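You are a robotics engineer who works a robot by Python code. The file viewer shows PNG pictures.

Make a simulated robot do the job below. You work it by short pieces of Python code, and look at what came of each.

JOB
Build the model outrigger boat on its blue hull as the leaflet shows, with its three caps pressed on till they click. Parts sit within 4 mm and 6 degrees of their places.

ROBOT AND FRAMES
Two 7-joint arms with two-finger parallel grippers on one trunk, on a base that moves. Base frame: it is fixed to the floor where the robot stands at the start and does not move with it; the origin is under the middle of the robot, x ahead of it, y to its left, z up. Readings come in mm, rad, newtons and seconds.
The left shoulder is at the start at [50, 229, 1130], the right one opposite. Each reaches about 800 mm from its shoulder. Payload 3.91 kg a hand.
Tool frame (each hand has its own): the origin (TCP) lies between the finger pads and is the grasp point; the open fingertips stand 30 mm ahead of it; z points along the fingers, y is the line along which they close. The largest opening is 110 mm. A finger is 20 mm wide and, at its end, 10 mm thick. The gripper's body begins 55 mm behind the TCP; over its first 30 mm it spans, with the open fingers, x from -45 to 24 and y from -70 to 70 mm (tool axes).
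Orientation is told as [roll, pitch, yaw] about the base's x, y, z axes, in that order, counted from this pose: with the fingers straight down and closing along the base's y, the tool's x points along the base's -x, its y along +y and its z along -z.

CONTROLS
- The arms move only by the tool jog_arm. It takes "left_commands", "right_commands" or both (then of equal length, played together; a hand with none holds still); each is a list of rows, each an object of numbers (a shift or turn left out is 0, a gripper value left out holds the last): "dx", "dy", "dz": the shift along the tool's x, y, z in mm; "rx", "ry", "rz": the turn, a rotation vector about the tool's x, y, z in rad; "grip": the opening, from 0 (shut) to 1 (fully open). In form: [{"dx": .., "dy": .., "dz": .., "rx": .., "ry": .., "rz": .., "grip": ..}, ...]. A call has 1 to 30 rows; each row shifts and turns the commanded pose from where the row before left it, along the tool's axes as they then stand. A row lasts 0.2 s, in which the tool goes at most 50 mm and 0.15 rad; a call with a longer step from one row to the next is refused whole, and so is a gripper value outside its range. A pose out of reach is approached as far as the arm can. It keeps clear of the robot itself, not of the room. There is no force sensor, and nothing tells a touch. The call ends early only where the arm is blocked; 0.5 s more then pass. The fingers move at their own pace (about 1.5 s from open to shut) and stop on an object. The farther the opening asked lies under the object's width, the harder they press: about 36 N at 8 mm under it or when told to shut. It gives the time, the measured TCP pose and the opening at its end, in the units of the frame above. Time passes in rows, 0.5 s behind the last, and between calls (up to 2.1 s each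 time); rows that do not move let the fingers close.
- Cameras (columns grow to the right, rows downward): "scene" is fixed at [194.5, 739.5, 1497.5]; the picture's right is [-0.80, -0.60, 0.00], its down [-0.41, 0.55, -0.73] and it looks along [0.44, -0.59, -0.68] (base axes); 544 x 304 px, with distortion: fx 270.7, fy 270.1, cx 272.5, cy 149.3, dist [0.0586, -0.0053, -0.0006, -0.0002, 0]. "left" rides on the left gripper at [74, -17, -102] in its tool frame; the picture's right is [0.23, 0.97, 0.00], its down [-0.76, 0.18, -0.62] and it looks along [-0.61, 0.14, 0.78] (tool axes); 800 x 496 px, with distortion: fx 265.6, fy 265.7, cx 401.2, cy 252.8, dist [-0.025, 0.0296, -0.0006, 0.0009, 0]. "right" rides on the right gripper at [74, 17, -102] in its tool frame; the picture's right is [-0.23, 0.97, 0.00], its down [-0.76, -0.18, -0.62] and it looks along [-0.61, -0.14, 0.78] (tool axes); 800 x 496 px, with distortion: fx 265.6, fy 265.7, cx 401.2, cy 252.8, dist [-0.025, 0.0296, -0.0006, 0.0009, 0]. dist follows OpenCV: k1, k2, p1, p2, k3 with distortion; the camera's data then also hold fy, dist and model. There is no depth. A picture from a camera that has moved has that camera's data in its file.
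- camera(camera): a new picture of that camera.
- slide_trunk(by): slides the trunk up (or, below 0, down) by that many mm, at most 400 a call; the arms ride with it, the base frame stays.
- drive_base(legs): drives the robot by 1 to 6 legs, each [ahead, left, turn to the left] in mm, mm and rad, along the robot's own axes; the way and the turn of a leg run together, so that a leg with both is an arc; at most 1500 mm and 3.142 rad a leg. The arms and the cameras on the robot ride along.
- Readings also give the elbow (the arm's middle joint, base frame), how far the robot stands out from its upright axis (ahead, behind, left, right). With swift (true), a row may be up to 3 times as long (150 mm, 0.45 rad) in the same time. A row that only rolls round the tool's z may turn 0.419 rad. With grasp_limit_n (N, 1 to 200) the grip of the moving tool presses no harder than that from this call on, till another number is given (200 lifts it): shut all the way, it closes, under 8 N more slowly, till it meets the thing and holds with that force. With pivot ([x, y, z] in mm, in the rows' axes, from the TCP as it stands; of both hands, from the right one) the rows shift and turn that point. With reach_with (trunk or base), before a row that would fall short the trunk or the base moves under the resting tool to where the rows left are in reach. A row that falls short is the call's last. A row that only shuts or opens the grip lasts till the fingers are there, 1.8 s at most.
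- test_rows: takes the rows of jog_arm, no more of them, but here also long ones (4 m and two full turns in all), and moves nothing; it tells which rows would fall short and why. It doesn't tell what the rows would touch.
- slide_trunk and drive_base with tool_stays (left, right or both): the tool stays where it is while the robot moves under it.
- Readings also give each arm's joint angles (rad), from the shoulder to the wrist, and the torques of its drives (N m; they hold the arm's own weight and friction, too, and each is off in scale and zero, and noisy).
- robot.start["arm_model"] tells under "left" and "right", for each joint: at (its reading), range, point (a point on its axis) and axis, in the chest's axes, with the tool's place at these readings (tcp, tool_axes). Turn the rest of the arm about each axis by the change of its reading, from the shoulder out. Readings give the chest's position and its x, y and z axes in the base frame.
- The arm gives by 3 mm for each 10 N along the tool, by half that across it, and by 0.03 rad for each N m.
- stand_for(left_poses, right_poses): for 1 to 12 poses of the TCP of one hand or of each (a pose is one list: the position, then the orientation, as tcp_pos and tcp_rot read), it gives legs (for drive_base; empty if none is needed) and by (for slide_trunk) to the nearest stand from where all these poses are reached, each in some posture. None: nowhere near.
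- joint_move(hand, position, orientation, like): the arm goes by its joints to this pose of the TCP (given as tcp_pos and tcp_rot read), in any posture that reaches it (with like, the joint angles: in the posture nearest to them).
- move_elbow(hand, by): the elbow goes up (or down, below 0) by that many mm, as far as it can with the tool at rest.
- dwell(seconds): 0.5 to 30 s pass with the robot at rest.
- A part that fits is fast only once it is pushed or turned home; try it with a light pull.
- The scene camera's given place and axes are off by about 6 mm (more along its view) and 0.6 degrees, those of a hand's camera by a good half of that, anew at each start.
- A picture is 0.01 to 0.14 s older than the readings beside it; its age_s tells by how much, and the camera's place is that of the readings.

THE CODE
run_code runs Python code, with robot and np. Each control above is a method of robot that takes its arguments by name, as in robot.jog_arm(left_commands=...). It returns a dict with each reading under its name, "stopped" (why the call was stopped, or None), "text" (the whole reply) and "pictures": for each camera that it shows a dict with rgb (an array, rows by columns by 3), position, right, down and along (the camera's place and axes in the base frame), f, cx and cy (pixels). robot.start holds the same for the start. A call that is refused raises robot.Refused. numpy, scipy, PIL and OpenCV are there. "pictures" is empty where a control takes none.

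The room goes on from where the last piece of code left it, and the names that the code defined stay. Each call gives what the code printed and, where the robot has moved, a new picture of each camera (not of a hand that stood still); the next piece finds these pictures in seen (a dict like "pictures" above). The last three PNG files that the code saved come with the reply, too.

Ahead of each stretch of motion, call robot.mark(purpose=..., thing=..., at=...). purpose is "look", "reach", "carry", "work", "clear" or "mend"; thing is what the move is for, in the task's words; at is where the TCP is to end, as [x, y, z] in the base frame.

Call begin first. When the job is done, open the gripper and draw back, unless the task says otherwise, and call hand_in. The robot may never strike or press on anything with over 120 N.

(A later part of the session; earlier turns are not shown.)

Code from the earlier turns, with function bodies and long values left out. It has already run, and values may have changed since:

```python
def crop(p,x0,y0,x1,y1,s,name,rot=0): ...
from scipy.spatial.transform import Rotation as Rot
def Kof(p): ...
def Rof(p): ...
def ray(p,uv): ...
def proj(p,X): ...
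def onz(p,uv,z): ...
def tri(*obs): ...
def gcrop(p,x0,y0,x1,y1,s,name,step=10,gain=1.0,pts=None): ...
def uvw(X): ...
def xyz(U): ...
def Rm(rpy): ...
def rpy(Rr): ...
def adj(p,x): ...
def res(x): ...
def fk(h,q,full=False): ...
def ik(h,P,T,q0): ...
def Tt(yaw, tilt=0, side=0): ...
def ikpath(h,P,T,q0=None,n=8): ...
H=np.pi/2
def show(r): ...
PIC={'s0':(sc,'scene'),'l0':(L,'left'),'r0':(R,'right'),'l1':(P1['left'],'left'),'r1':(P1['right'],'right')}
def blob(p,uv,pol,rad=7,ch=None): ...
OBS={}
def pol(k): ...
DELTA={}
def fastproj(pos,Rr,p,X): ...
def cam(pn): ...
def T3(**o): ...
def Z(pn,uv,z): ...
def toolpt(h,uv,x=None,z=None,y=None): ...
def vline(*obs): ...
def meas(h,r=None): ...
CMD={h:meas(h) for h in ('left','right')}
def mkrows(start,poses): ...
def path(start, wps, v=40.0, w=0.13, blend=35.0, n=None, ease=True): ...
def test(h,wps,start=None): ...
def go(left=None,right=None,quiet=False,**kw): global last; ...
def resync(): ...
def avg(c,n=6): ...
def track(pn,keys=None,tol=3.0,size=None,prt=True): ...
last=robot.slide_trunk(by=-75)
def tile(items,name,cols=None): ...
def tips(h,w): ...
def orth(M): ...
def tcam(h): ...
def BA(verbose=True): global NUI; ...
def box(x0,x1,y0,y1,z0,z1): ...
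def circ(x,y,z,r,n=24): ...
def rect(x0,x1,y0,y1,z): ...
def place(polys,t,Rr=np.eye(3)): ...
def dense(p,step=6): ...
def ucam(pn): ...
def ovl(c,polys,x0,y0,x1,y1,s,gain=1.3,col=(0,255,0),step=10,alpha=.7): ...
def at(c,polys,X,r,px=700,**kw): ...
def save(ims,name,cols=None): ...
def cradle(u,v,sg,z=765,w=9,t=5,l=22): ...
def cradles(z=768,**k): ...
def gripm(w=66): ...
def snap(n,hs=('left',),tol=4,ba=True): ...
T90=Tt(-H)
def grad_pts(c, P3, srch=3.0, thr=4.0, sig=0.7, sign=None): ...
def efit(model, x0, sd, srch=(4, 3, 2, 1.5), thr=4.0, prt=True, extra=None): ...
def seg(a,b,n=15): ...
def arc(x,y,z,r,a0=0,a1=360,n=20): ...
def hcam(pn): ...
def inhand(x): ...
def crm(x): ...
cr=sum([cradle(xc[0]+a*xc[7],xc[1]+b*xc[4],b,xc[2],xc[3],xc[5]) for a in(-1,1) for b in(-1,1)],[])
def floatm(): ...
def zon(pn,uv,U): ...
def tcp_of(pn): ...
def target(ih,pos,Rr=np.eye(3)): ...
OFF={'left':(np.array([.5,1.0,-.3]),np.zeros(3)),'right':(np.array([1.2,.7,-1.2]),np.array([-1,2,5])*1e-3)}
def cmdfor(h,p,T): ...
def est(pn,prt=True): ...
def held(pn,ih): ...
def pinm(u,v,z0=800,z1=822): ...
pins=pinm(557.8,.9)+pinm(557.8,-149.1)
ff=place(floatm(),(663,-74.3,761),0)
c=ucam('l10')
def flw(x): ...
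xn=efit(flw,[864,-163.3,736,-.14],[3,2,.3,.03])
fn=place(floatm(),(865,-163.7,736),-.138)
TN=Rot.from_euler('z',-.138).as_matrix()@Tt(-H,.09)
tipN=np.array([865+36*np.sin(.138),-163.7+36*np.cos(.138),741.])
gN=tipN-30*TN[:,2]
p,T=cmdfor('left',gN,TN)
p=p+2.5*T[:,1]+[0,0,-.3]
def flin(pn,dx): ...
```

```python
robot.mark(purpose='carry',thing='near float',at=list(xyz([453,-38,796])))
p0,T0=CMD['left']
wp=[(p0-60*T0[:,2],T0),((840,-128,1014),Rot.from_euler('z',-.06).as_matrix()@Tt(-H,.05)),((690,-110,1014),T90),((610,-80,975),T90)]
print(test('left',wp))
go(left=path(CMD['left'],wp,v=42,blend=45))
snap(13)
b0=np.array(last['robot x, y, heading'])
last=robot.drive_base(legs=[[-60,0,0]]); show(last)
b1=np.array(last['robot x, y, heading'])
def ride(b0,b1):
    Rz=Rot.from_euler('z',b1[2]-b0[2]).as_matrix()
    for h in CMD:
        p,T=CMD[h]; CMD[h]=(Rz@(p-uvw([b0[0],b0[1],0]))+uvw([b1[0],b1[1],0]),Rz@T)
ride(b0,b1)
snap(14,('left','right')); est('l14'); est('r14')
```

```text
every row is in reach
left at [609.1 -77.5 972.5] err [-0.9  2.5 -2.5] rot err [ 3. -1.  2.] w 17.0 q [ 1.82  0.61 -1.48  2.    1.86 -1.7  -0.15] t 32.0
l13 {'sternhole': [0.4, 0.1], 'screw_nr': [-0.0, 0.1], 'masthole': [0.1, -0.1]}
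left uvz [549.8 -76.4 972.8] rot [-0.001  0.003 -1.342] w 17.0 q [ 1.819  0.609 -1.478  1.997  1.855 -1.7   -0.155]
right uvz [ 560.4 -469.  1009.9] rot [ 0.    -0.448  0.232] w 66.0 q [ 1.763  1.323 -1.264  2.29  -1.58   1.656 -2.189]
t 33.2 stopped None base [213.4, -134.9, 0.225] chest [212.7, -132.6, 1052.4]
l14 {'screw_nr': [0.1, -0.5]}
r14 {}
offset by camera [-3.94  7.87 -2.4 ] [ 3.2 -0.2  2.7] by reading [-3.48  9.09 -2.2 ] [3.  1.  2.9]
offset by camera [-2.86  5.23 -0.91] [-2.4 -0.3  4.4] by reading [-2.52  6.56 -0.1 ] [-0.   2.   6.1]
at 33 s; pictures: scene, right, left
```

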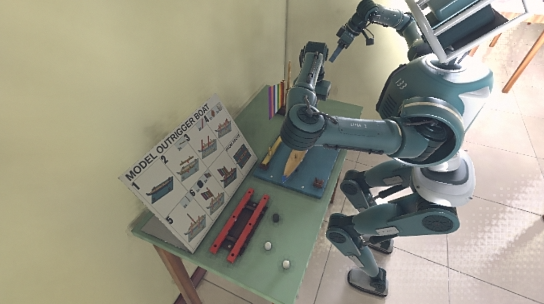

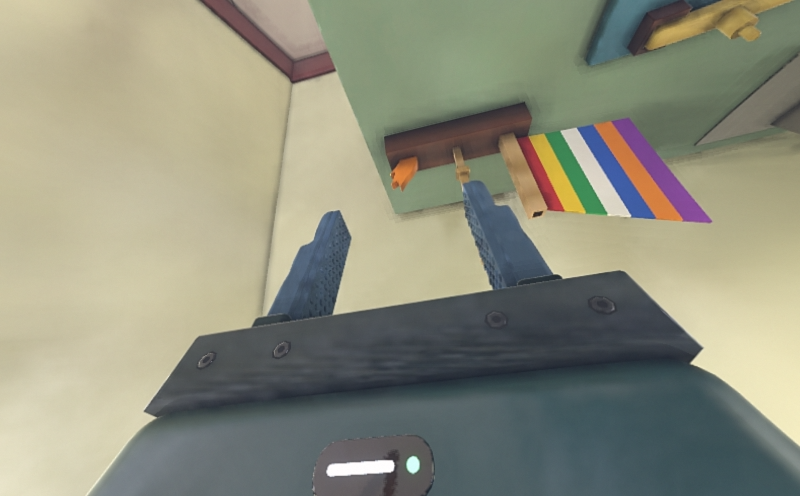

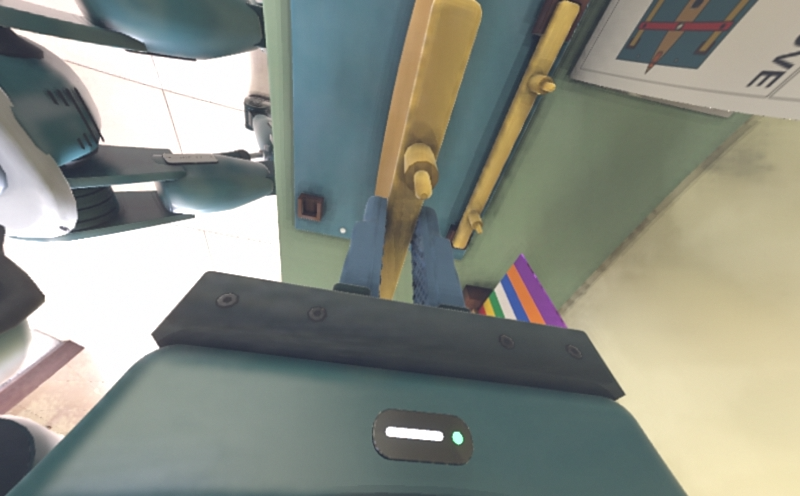

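```python
def rebase(pn):
    h=PIC[pn][1]; a,b=est(pn,False)
    CMD[h]=(CMD[h][0]+(a[0]+b[0])/2,Rot.from_rotvec((a[1]+b[1])/2).as_matrix()@CMD[h][1]); OFF[h]=(np.zeros(3),np.zeros(3))
rebase('l14'); rebase('r14')
def flin(pn,dx):
    hc=hcam(pn)
    def m(x):
        t,Rr=inhand(x); w=x[6]; zp=x[7]; a=-dx
        cv=[seg((-w,122,9),(-w,a+18,9),20),seg((w,122,13),(w,92,13),10),seg((w,a-22,13),(w,a-66,13),8),
            arc(0,75,zp,x[8],-60,200,20),arc(0,75,18,x[8],50,170,10),arc(0,75,zp,3,40,170,8)]
        return [(hc,p@Rr.T+t) for p in cv]
    return m
xg=efit(flin('l13',-36),[-36,0,35,0,0,0,9.1,40,6.67],[3,1,1.5,.05,.01,.02,.05,.3,.05],srch=(3,2,1.5))
save([ovl(hcam('l13'),place(floatm(),*inhand(xg)),350,0,510,310,4,1.3),ovl(hcam('l13'),place(floatm(),*inhand(xg)),385,130,455,210,12,1.3)],'a.png')
save([ovl('l14',ff+cr,440,0,600,260,4,1.3),ovl('r14',ff+cr,620,0,800,70,6,1.3)],'b.png')
```

```text
fit [-35.908  -0.312  36.619   0.014   0.005   0.002   9.077  40.097   6.664] 
 sd [0.232 0.154 0.769 0.003 0.005 0.001 0.042 0.265 0.041]
 res [(20, 20, 0.06), (8, 10, 0.25), (8, 8, 0.51), (18, 20, 0.18), (10, 10, 0.13), (8, 8, 0.2)]
at 33 s; pictures: a.png
```

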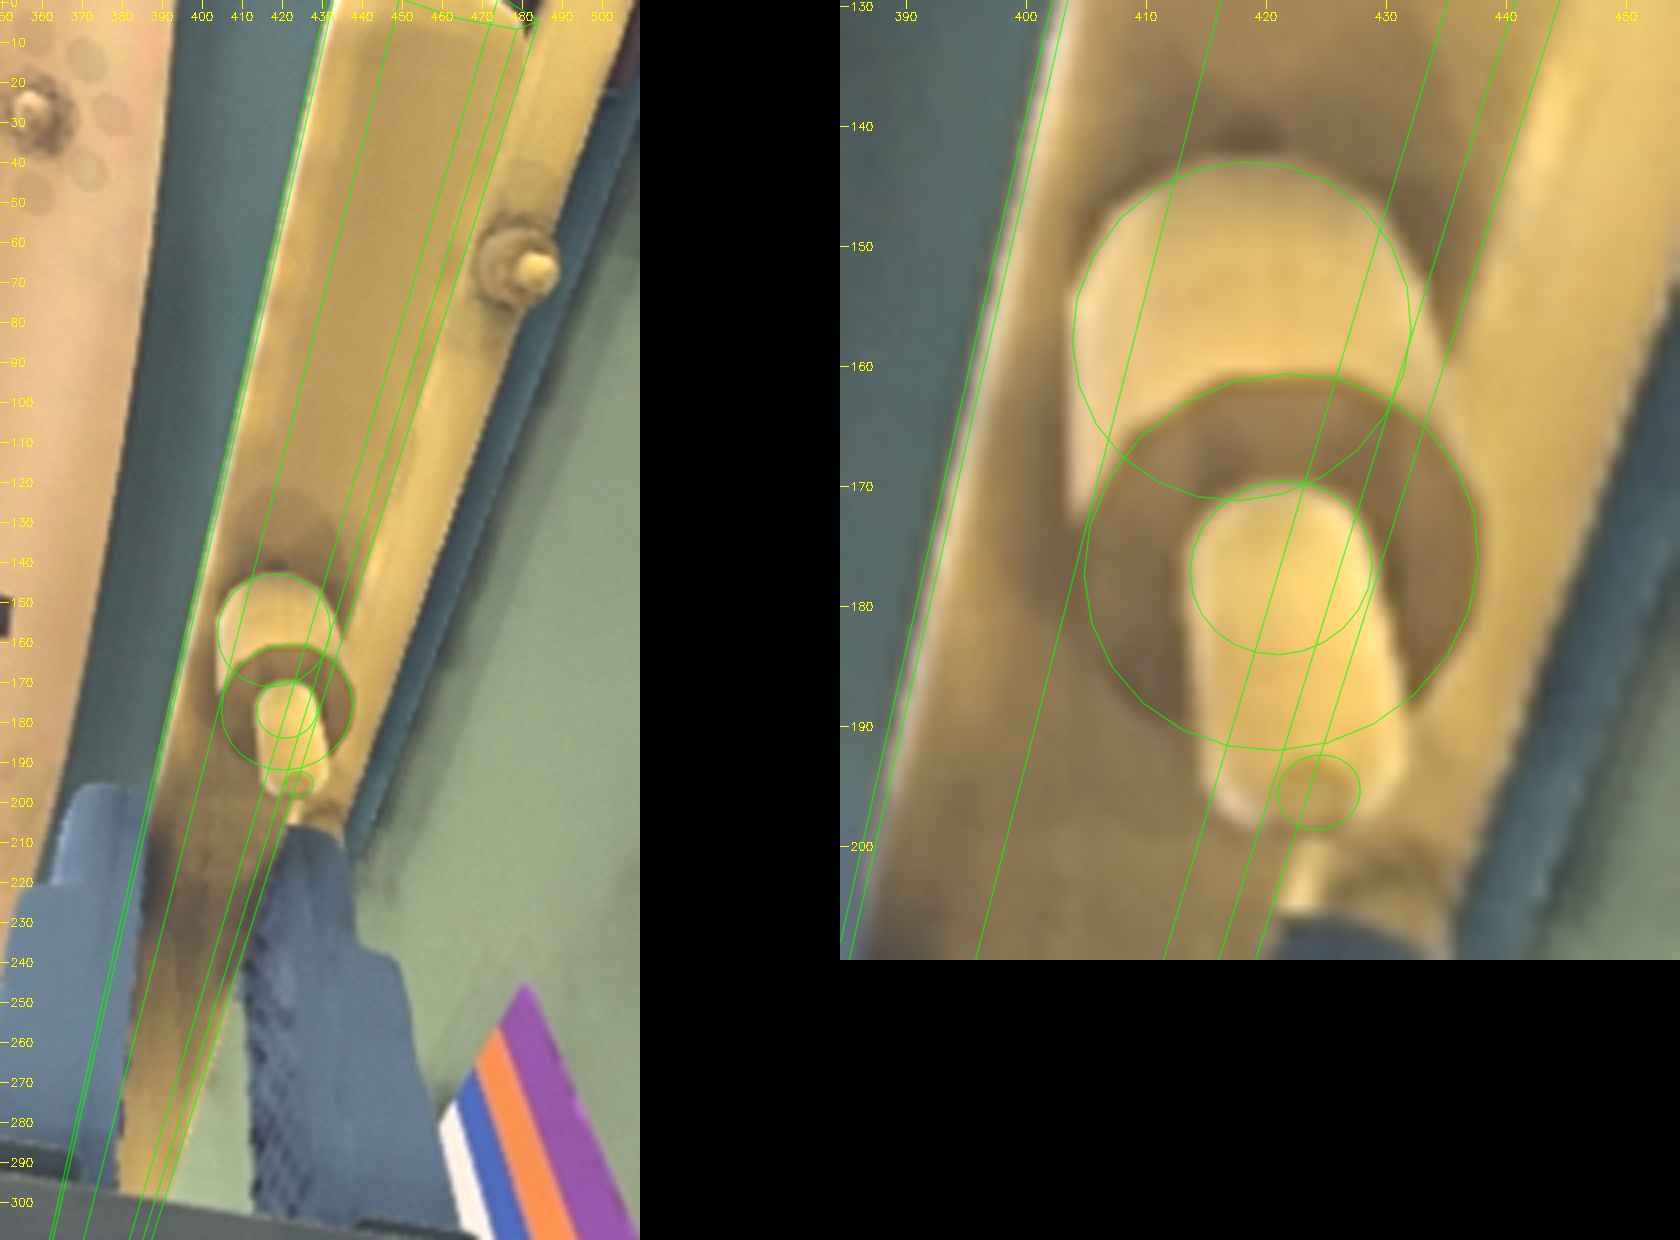

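```python
xg[3]*=.7; xg[4]*=.5
ihG=inhand(xg); goalG=np.array([452.9,-74.2,761.])
p,T=cmdfor('left',*target(ihG,goalG+[0,0,15])); print(p,test('left',[(p+[0,0,60],T),(p-[0,0,16],T)]))
go(left=path(CMD['left'],[(p+[8,-3,75],T),(p,T)],v=36))
snap(15); est('l15'); t,Rr=held('l15',ihG)
xg2=efit(flin('l15',-36),xg,[3,1,1.5,.05,.01,.02,.05,.3,.05],srch=(2,1.5))
save([ovl('l14',ff+cr,440,0,600,260,3,1.3),ovl('l15',ff+cr+pins,380,0,800,330,3,1.3)],'b.png') if 0 else None
save(ovl('l15',ff+cr+pins,380,0,800,330,4,1.3),'a.png')
save(ovl('r14',ff+cr,620,0,800,70,6,1.3),'b.png')
```

```text
[452.792 -38.203 812.533] every row is in reach
left at [452.5 -38.  813.4] err [-0.3  0.2  0.9] rot err [-4.  3. -4.] w 17.0 q [ 1.52  0.8  -1.74  2.45  1.38 -1.46  0.08] t 34.9
l15 {}
offset by camera [ 0.79 -0.47  1.23] [-2.8  2.1 -1.6] by reading [-0.33  0.25  0.87] [-3.6  2.8 -3.8]
held part at [453.56 -74.77 777.33] rot [-2.8  2.1 -1.6]
fit [-35.173   0.054  34.316  -0.      0.005  -0.001   9.127  40.053   6.639] 
 sd [0.222 0.143 0.72  0.003 0.005 0.001 0.041 0.26  0.04 ]
 res [(20, 20, 0.13), (10, 10, 0.06), (7, 8, 0.16), (17, 20, 0.12), (10, 10, 0.17), (8, 8, 0.13)]
at 35 s; pictures: scene, left, a.png, b.png
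```

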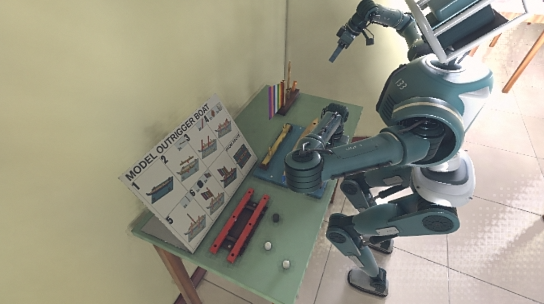

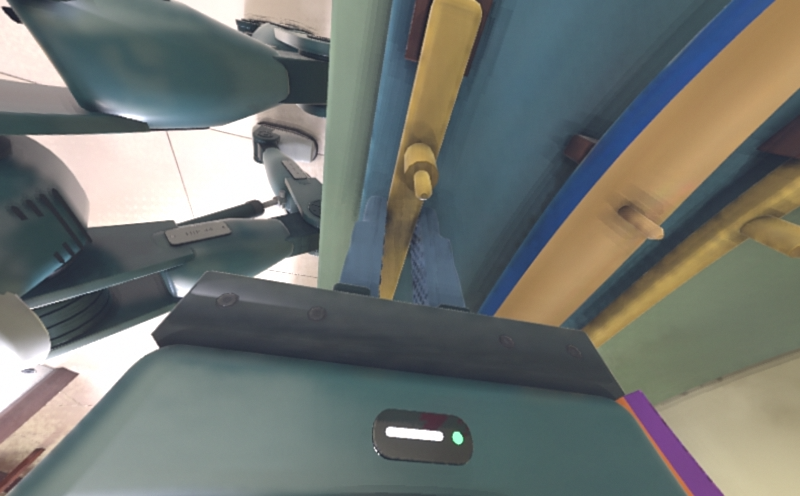

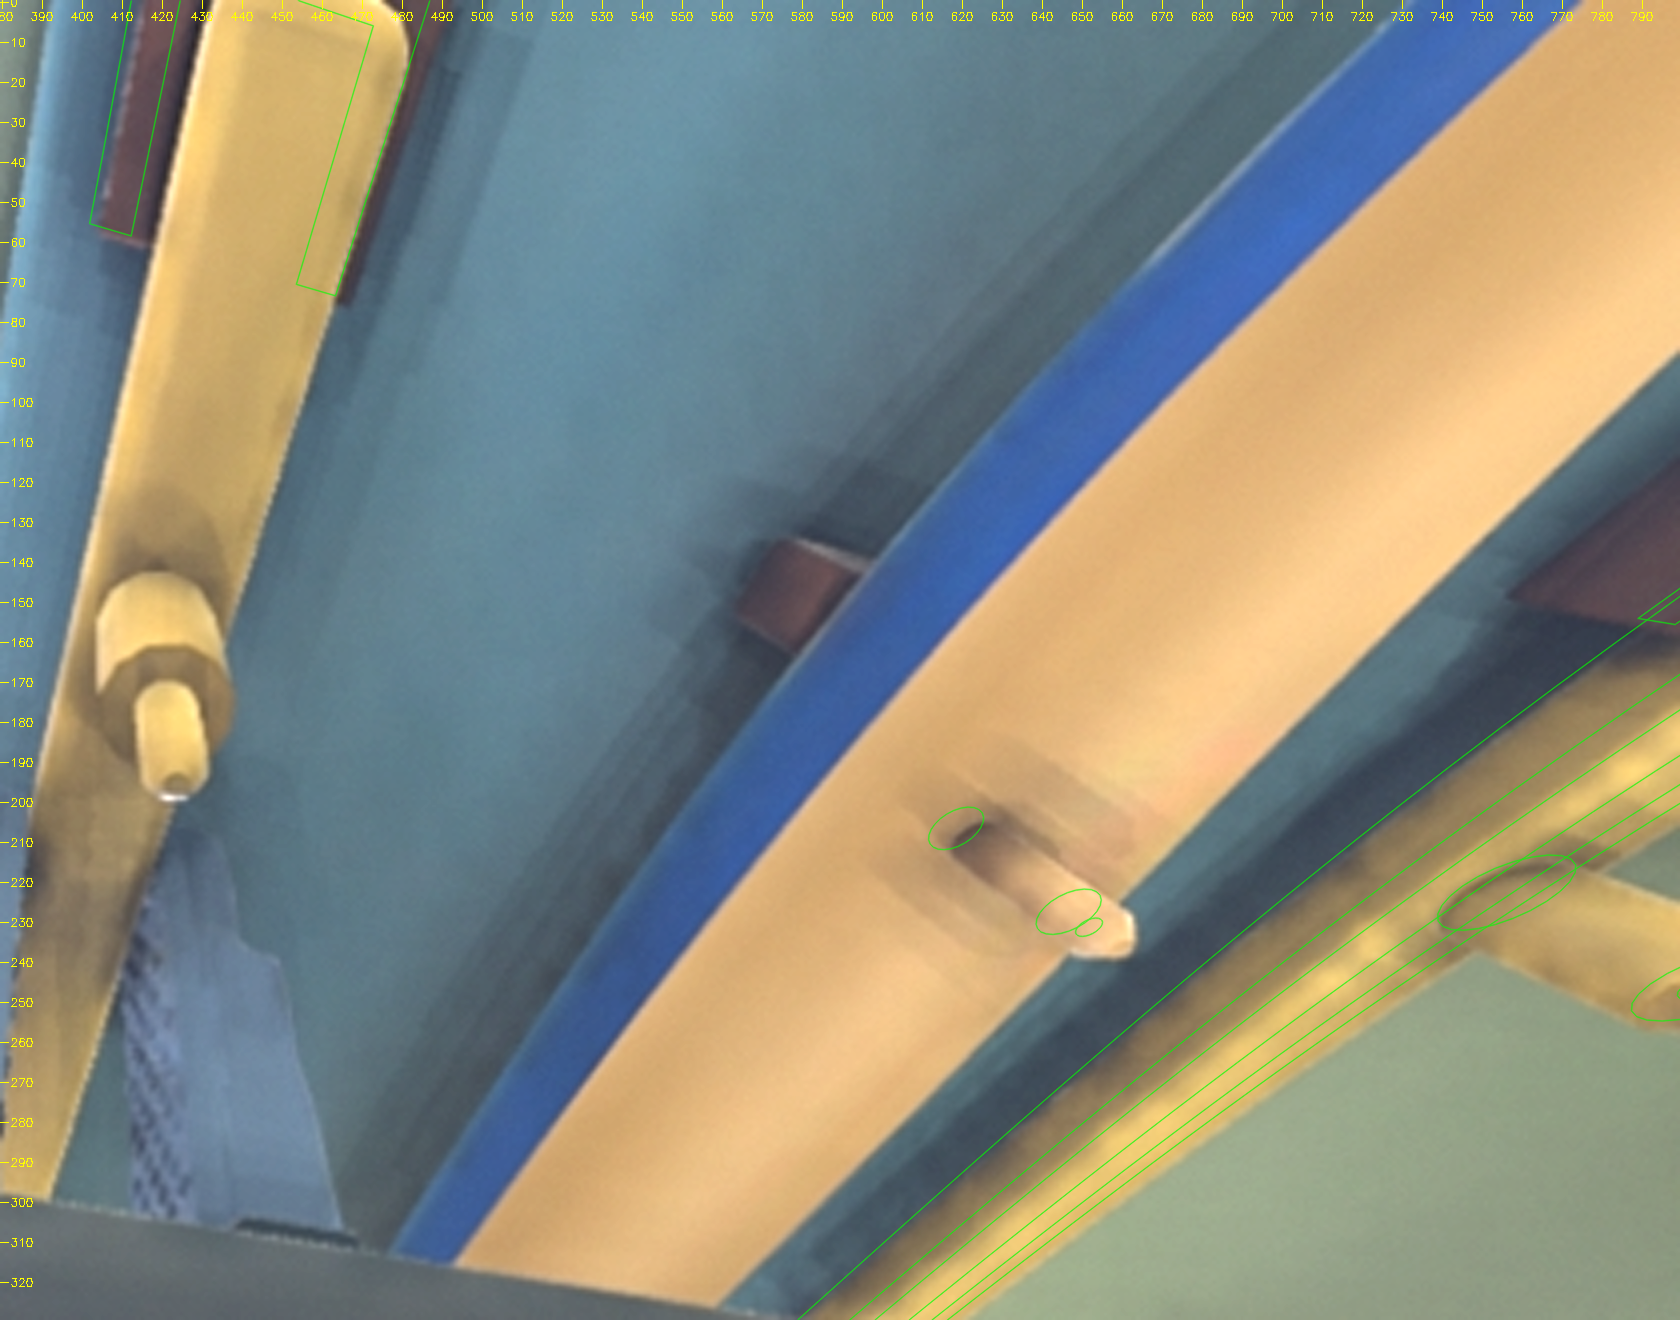

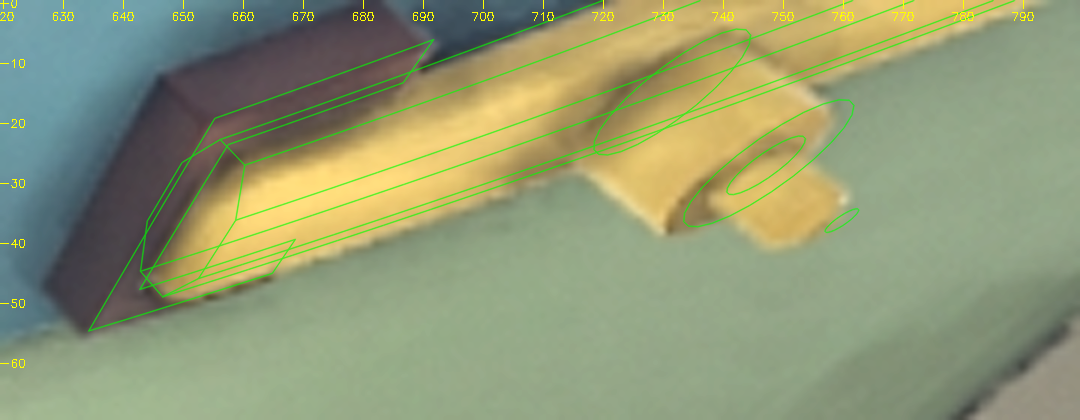

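```python
p0,T0=CMD['left']; T=Rot.from_rotvec([.002,0,.0025]).as_matrix()@T0; p=p0+[.4,-.6,-16.5]
go(left=path(CMD['left'],[(p+[0,0,10],T),(p,T)],v=6,ease=False))
snap(16,ba=False); est('l16'); t,Rr=held('l16',ihG)
xg3=efit(flin('l16',-36),xg2,[3,1,1.5,.05,.02,.02,.05,.3,.05],srch=(3,2,1.5))
save(ovl('l16',ff+cr+pins,380,0,800,330,4,1.3),'a.png')
```

```text
left at [452.6 -38.8 796.9] err [-0.6  0.   0.9] rot err [-9.  2. -3.] w 17.0 q [ 1.48  0.8  -1.77  2.43  1.32 -1.44  0.08] t 35.8
l16 {}
offset by camera [-0.88 -0.15  0.82] [-10.1   2.6  -4.7] by reading [-0.62  0.    0.87] [-8.6  1.7 -3.3]
held part at [452.25 -75.24 760.61] rot [-8.1  2.6 -2.2]
fit [-35.36    0.027  34.157   0.     -0.002  -0.      9.141  40.106   6.625] 
 sd [0.227 0.145 0.758 0.003 0.005 0.001 0.041 0.273 0.041]
 res [(20, 20, 0.19), (10, 10, 0.12), (7, 8, 0.07), (16, 20, 0.2), (10, 10, 0.13), (8, 8, 0.11)]
at 36 s; pictures: scene, left, a.png
```

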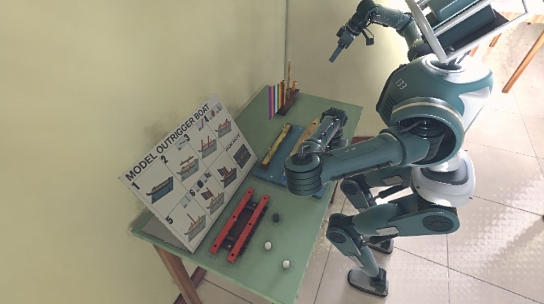

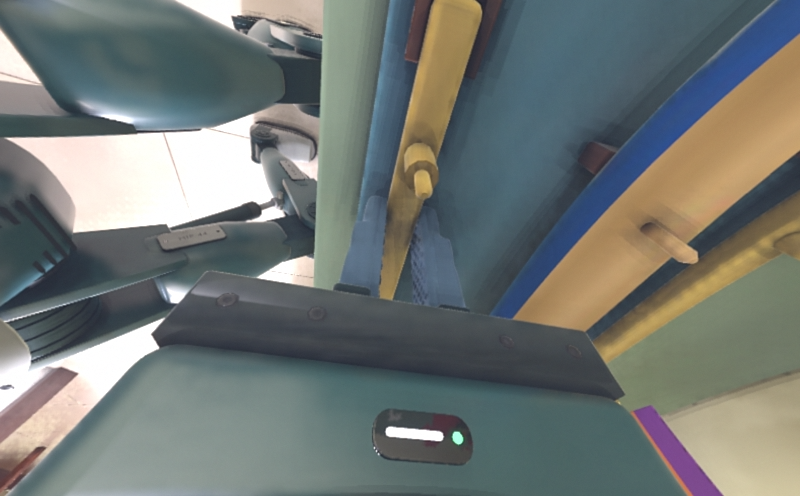

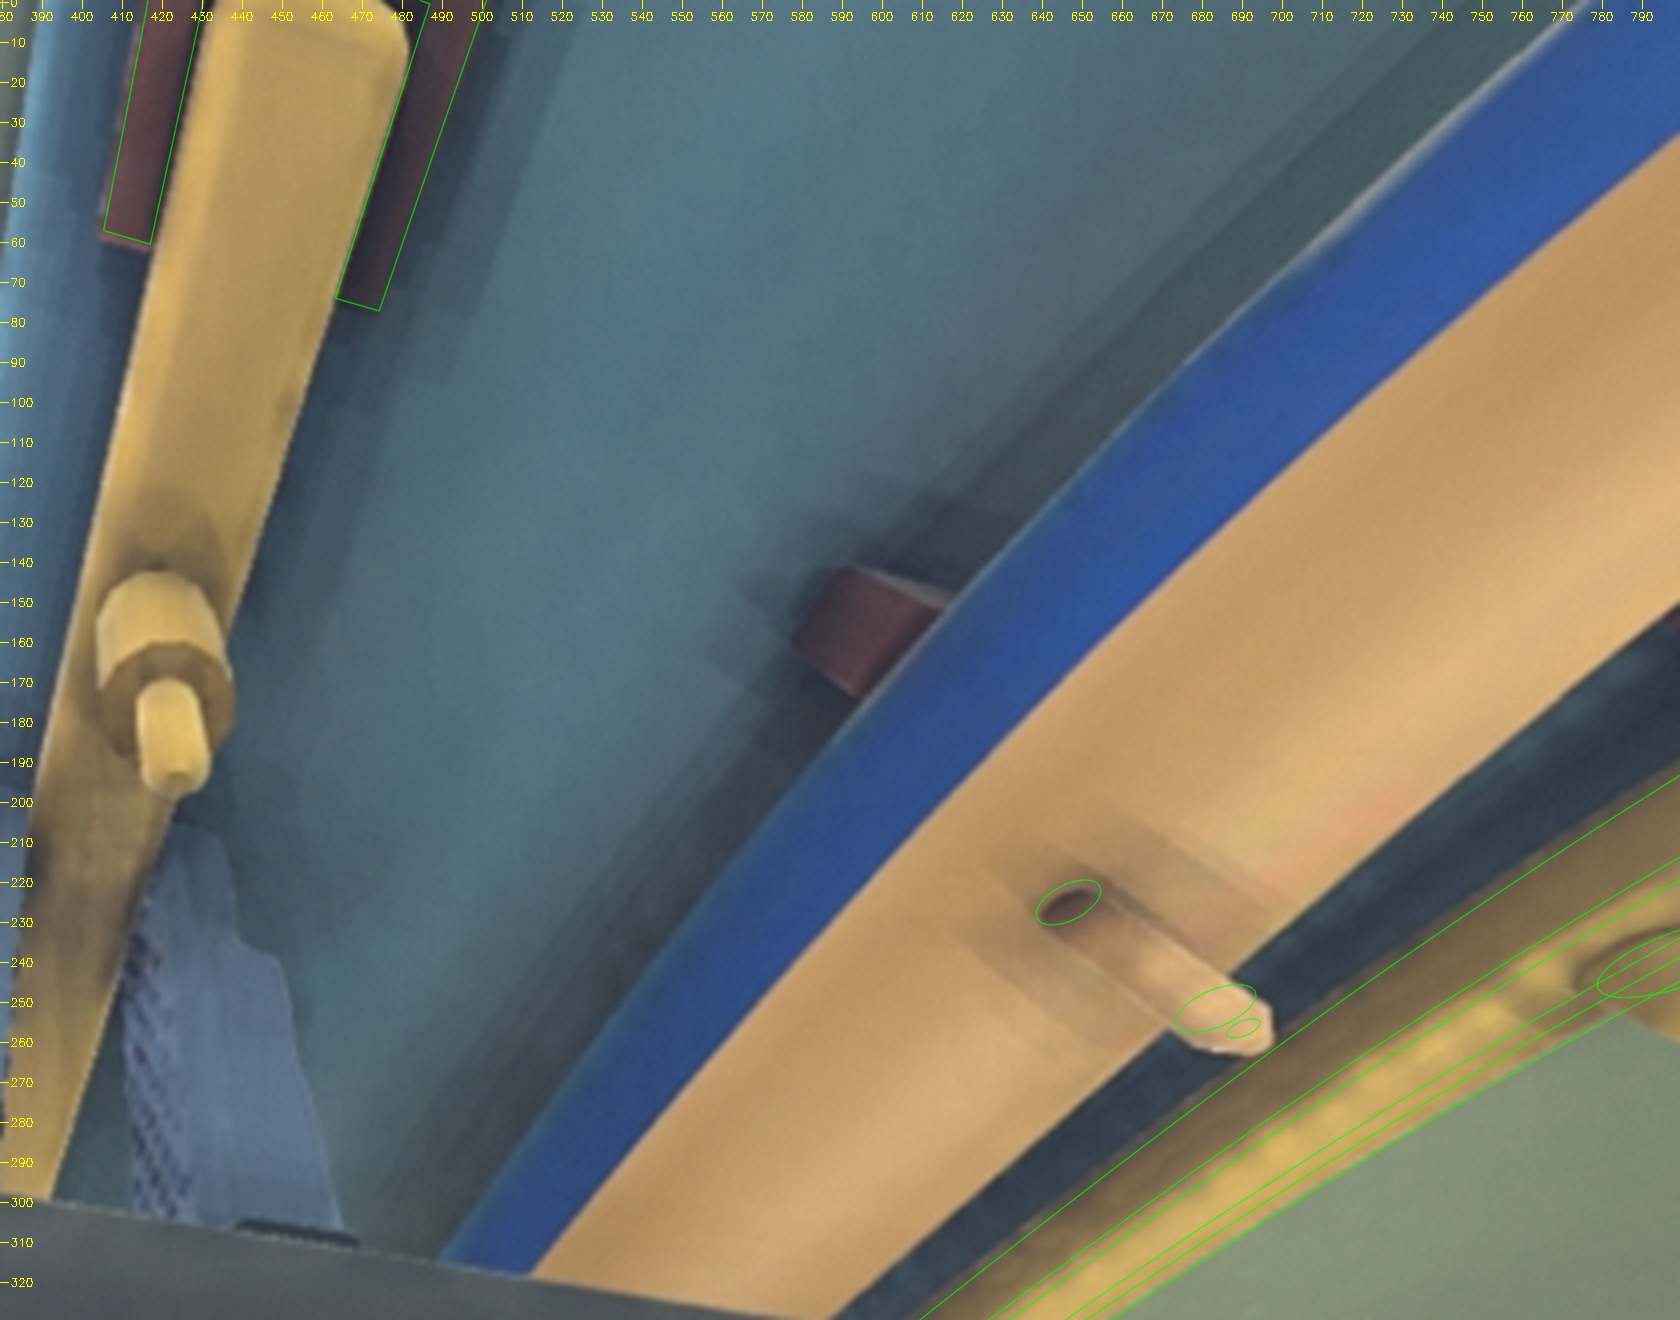

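```python
p0,T0=CMD['left']
robot.mark(purpose='clear',thing='near float',at=list(xyz([490,40,915])))
go(left=[(p0,T0,.38),(p0,T0,None)]+path((p0,T0),[(p0+[0,0,75],T0),((490,40,915),T90)],v=36),quiet=True)
snap(17)
robot.mark(purpose='reach',thing='first beam',at=list(xyz([596,331,780])))
go(left=path(CMD['left'],[((575,270,905),T90),((596,331,850),T90)],v=44))
snap(18); est('l18')
fn=place(floatm(),(452.9,-74.3,761),0)
save(ovl('l17',fn+ff+cr+pins,250,60,700,330,4,1.3),'a.png')
save(ovl('l18',[],230,0,640,330,4,1.3),'b.png')
```

```text
l17 {'screw_nl': [0.3, -0.4], 'screw_fl': [1.2, 0.2], 'masthole': [0.1, 0.7]}
left at [598.1 330.5 849.5] err [ 2.1 -0.5 -0.5] rot err [-2. -0.  1.] w 41.9 q [ 1.5   1.4  -1.53  1.55  1.56 -1.54 -1.43] t 40.7
l18 {'b1_m': [-1.3, 2.3], 'b2_l': [-1.4, 3.4], 'rack_l': [-1.2, 2.6], 'rack_r': [-1.1, 1.8], 'b1_l': [-1.3, 2.8]}
offset by camera [ 2.2  -1.82  1.36] [ 2.1  0.9 -0.2] by reading [ 2.08 -0.47 -0.5 ] [-2.  -0.   0.9]
at 41 s; pictures: scene, left, a.png, b.png
```

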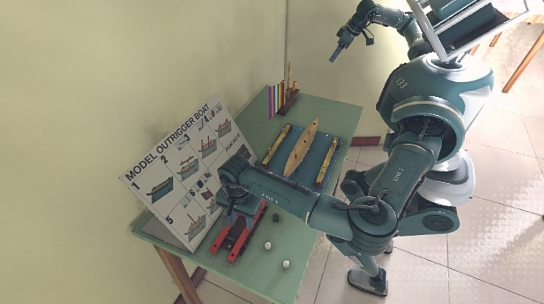

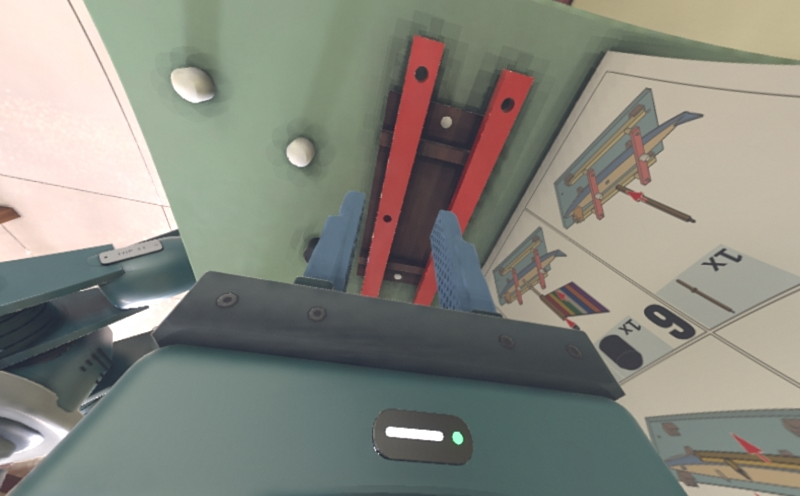

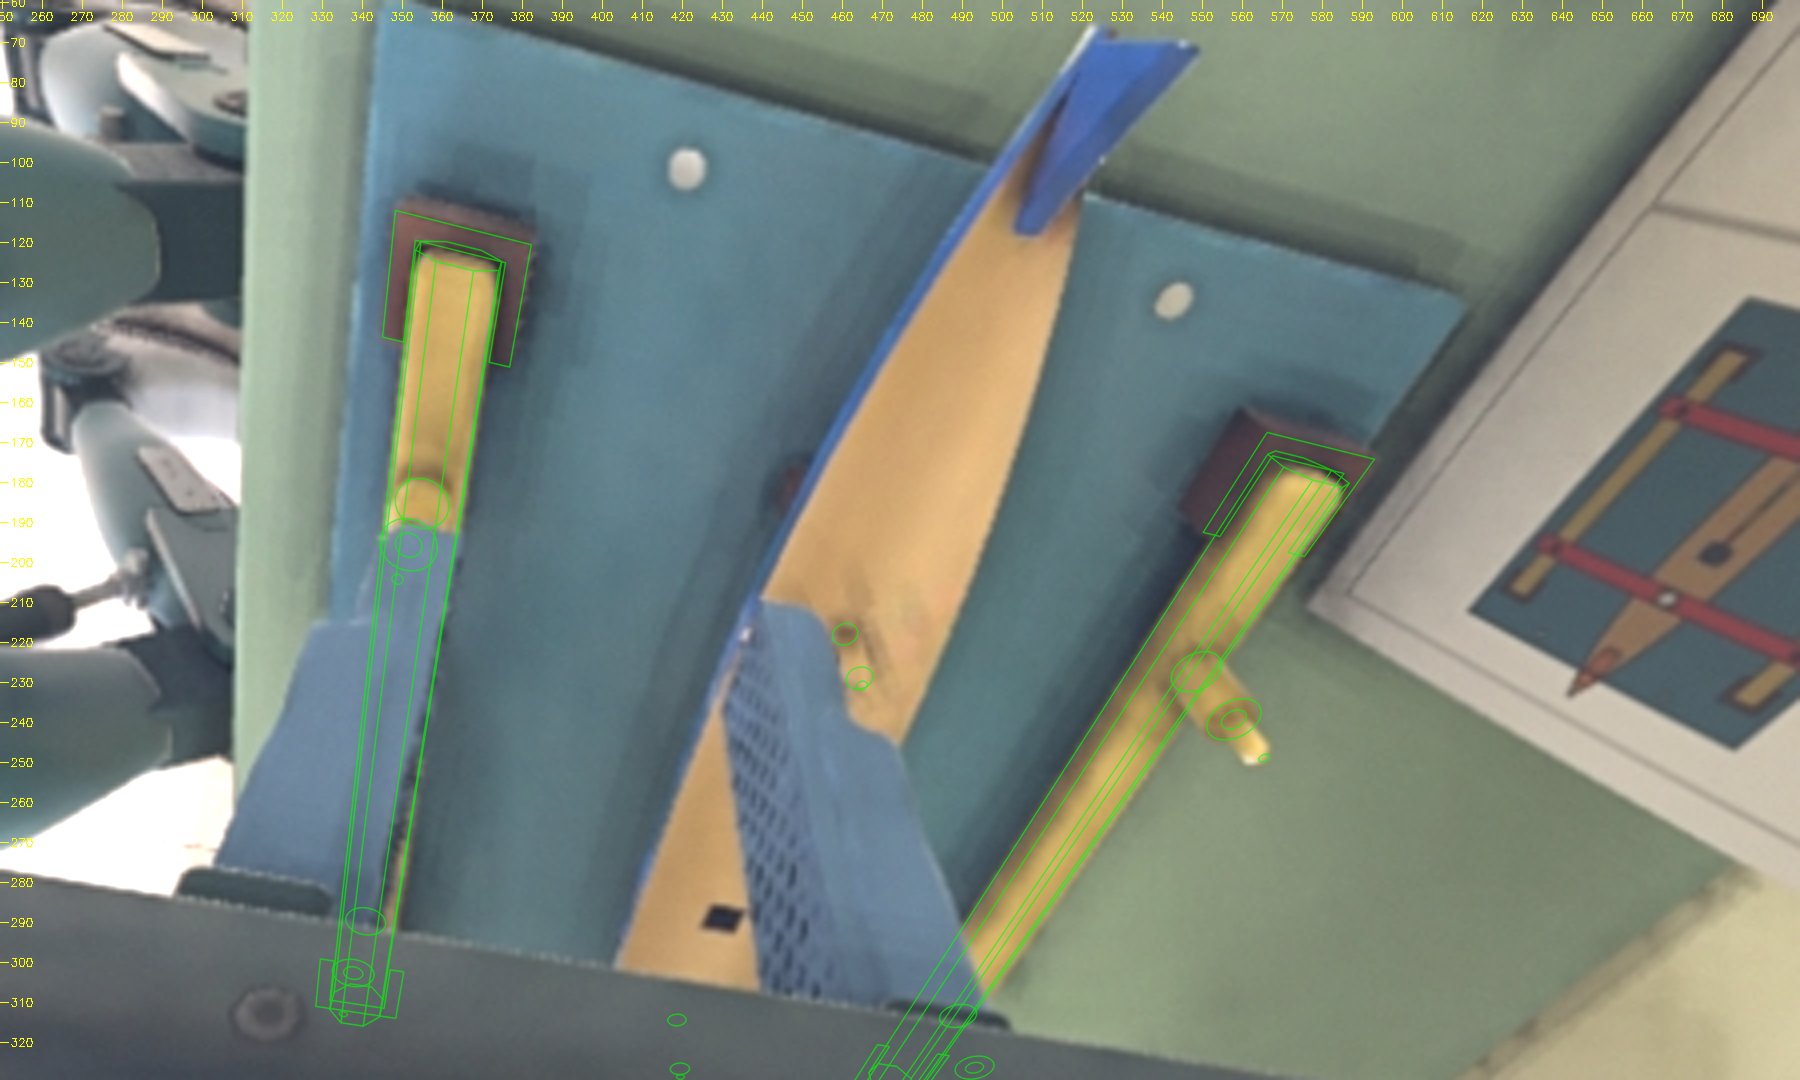

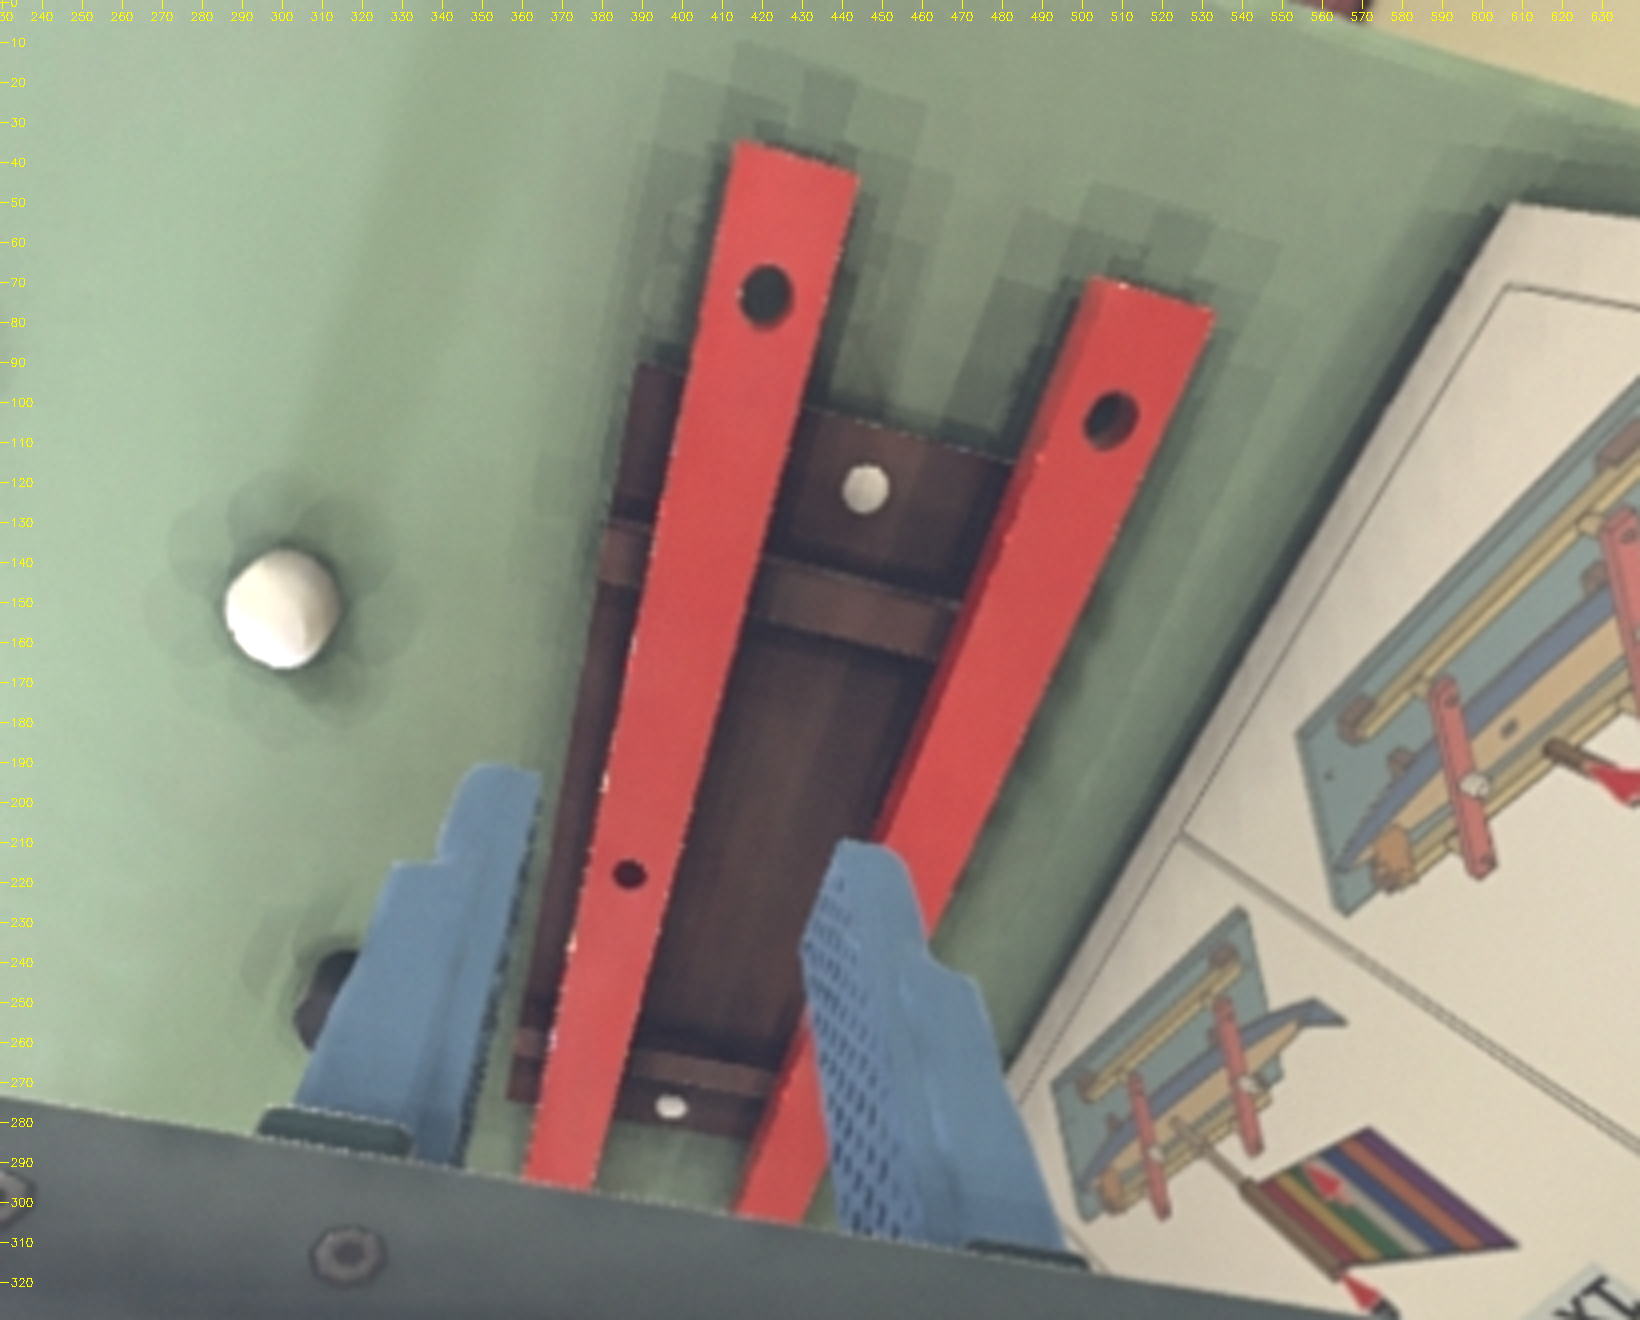

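```python
BA(2)
zt=760.3
print('beam1 corners',Z('l18',(413.3,34.3),zt),Z('l18',(444.5,43),zt),'hole',Z('l18',(414.5,73),zt),Z('l18',(428,74),zt),Z('l18',(421.5,65.5),zt),Z('l18',(421,82),zt))
print('mid hole',Z('l18',(382.3,218),zt),Z('l18',(391,218),zt))
b=Z('l18',(506.3,69.3),zt); print('beam2 corner',b,'bottom',zon('l18',(502.2,68),b))
print('rail',Z('l18',(440,142),750),Z('l18',(437,158),750),Z('l18',(400,264),750),Z('l18',(399,270),750))
save(ovl('l18',[],490,55,545,120,12,1.5),'a.png')
crop(PIC['l18'][0],545,80,800,330,6,'b.png',1)
```

```text
nui [-0.33  0.56 -0.27  0.08  0.1   0.05]
scene [1.85 3.3  1.47] [-1.7 -0.2 -8.4] sd [2.8  2.79 1.93] [2.9 2.9 2.7]
left [ 1.25 -1.31 -4.45] [-0.5 -0.7 -3.2] sd [0.34 0.53 0.78] [1.2 1.2 1. ]
right [-0.64 -1.04  3.65] [-5.6  0.2  4.3] sd [0.33 0.56 0.78] [1.6 1.3 1. ]
l6 [-0.29 -0.65 -0.55] [ 1.  -0.  -0.1] n 3 rms 0.13 max 0.19 screw_fr
l7 [-0.02  0.6  -0.03] [-0.4 -0.  -0.3] n 1 rms 0.04 max 0.04 masthole
l9 [-0.35  0.11 -0.39] [-0.1 -0.8 -0.1] n 3 rms 0.06 max 0.08 screw_nr
l10 [0.07 0.06 0.22] [ 0.1  0.3 -0.2] n 2 rms 0.05 max 0.06 screw_fr
l13 [-0.13 -0.09  0.2 ] [ 0.2 -0.1  0.4] n 3 rms 0.17 max 0.24 sternhole
l14 [0.06 0.32 0.04] [-0.5  0.1 -0.1] n 1 rms 0.05 max 0.05 screw_nr
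l17 [ 0.09 -0.18  0.95] [ 0.  -0.1 -0.4] n 3 rms 0.12 max 0.14 masthole
l18 [ 0.29 -0.64  0.03] [ 0.5  0.7 -0.6] n 5 rms 0.06 max 0.08 rack_r
screw_nl [498.2  81.  753.8] [0.4 0.4 1. ]
screw_nr [ 498.  -228.6  754.1] [0.4 0.4 1. ]
screw_fl [618.1  80.9 754.1] [0.4 0.4 1. ]
screw_fr [ 617.7 -228.7  754.2] [0.4 0.4 1. ]
masthole [558.  -98.8 801. ] [0.3 0.3 0.9]
sternhole [ 558.  -223.6  800.9] [0.4 0.4 1. ]
b1_r [596.1 185.6 761.6] [0.4 0.5 1.1]
b1_m [596.1 290.4 761.8] [0.5 0.5 1.1]
b1_l [596.1 395.3 762.1] [0.5 0.6 1.2]
b2_r [655.1 182.7 761. ] [0.4 0.5 1.1]
b2_m [654.8 287.3 761.7] [0.5 0.6 1.2]
b2_l [654.8 392.1 762.2] [0.6 0.6 1.2]
rack_r [623.  210.4 744.6] [0.4 0.5 1.1]
rack_l [623.2 370.5 745.2] [0.5 0.6 1.2]
beam1 corners [586.8 411.9 760.3] [605.4 412.3 760.3] hole [592.2 394.6 760.3] [600.4 396.  760.3] [595.4 399.2 760.3] [597.4 391.  760.3]
mid hole [592.2 288.7 760.3] [599.5 290.4 760.3]
beam2 corner [646.1 409.  760.3] bottom [646.1 409.1 751.7]
rail [622.4 356.9 750. ] [623.9 345.1 750. ] [620.6 233.1 750. ] [621.5 224.7 750. ]
at 41 s; pictures: a.png, b.png
```

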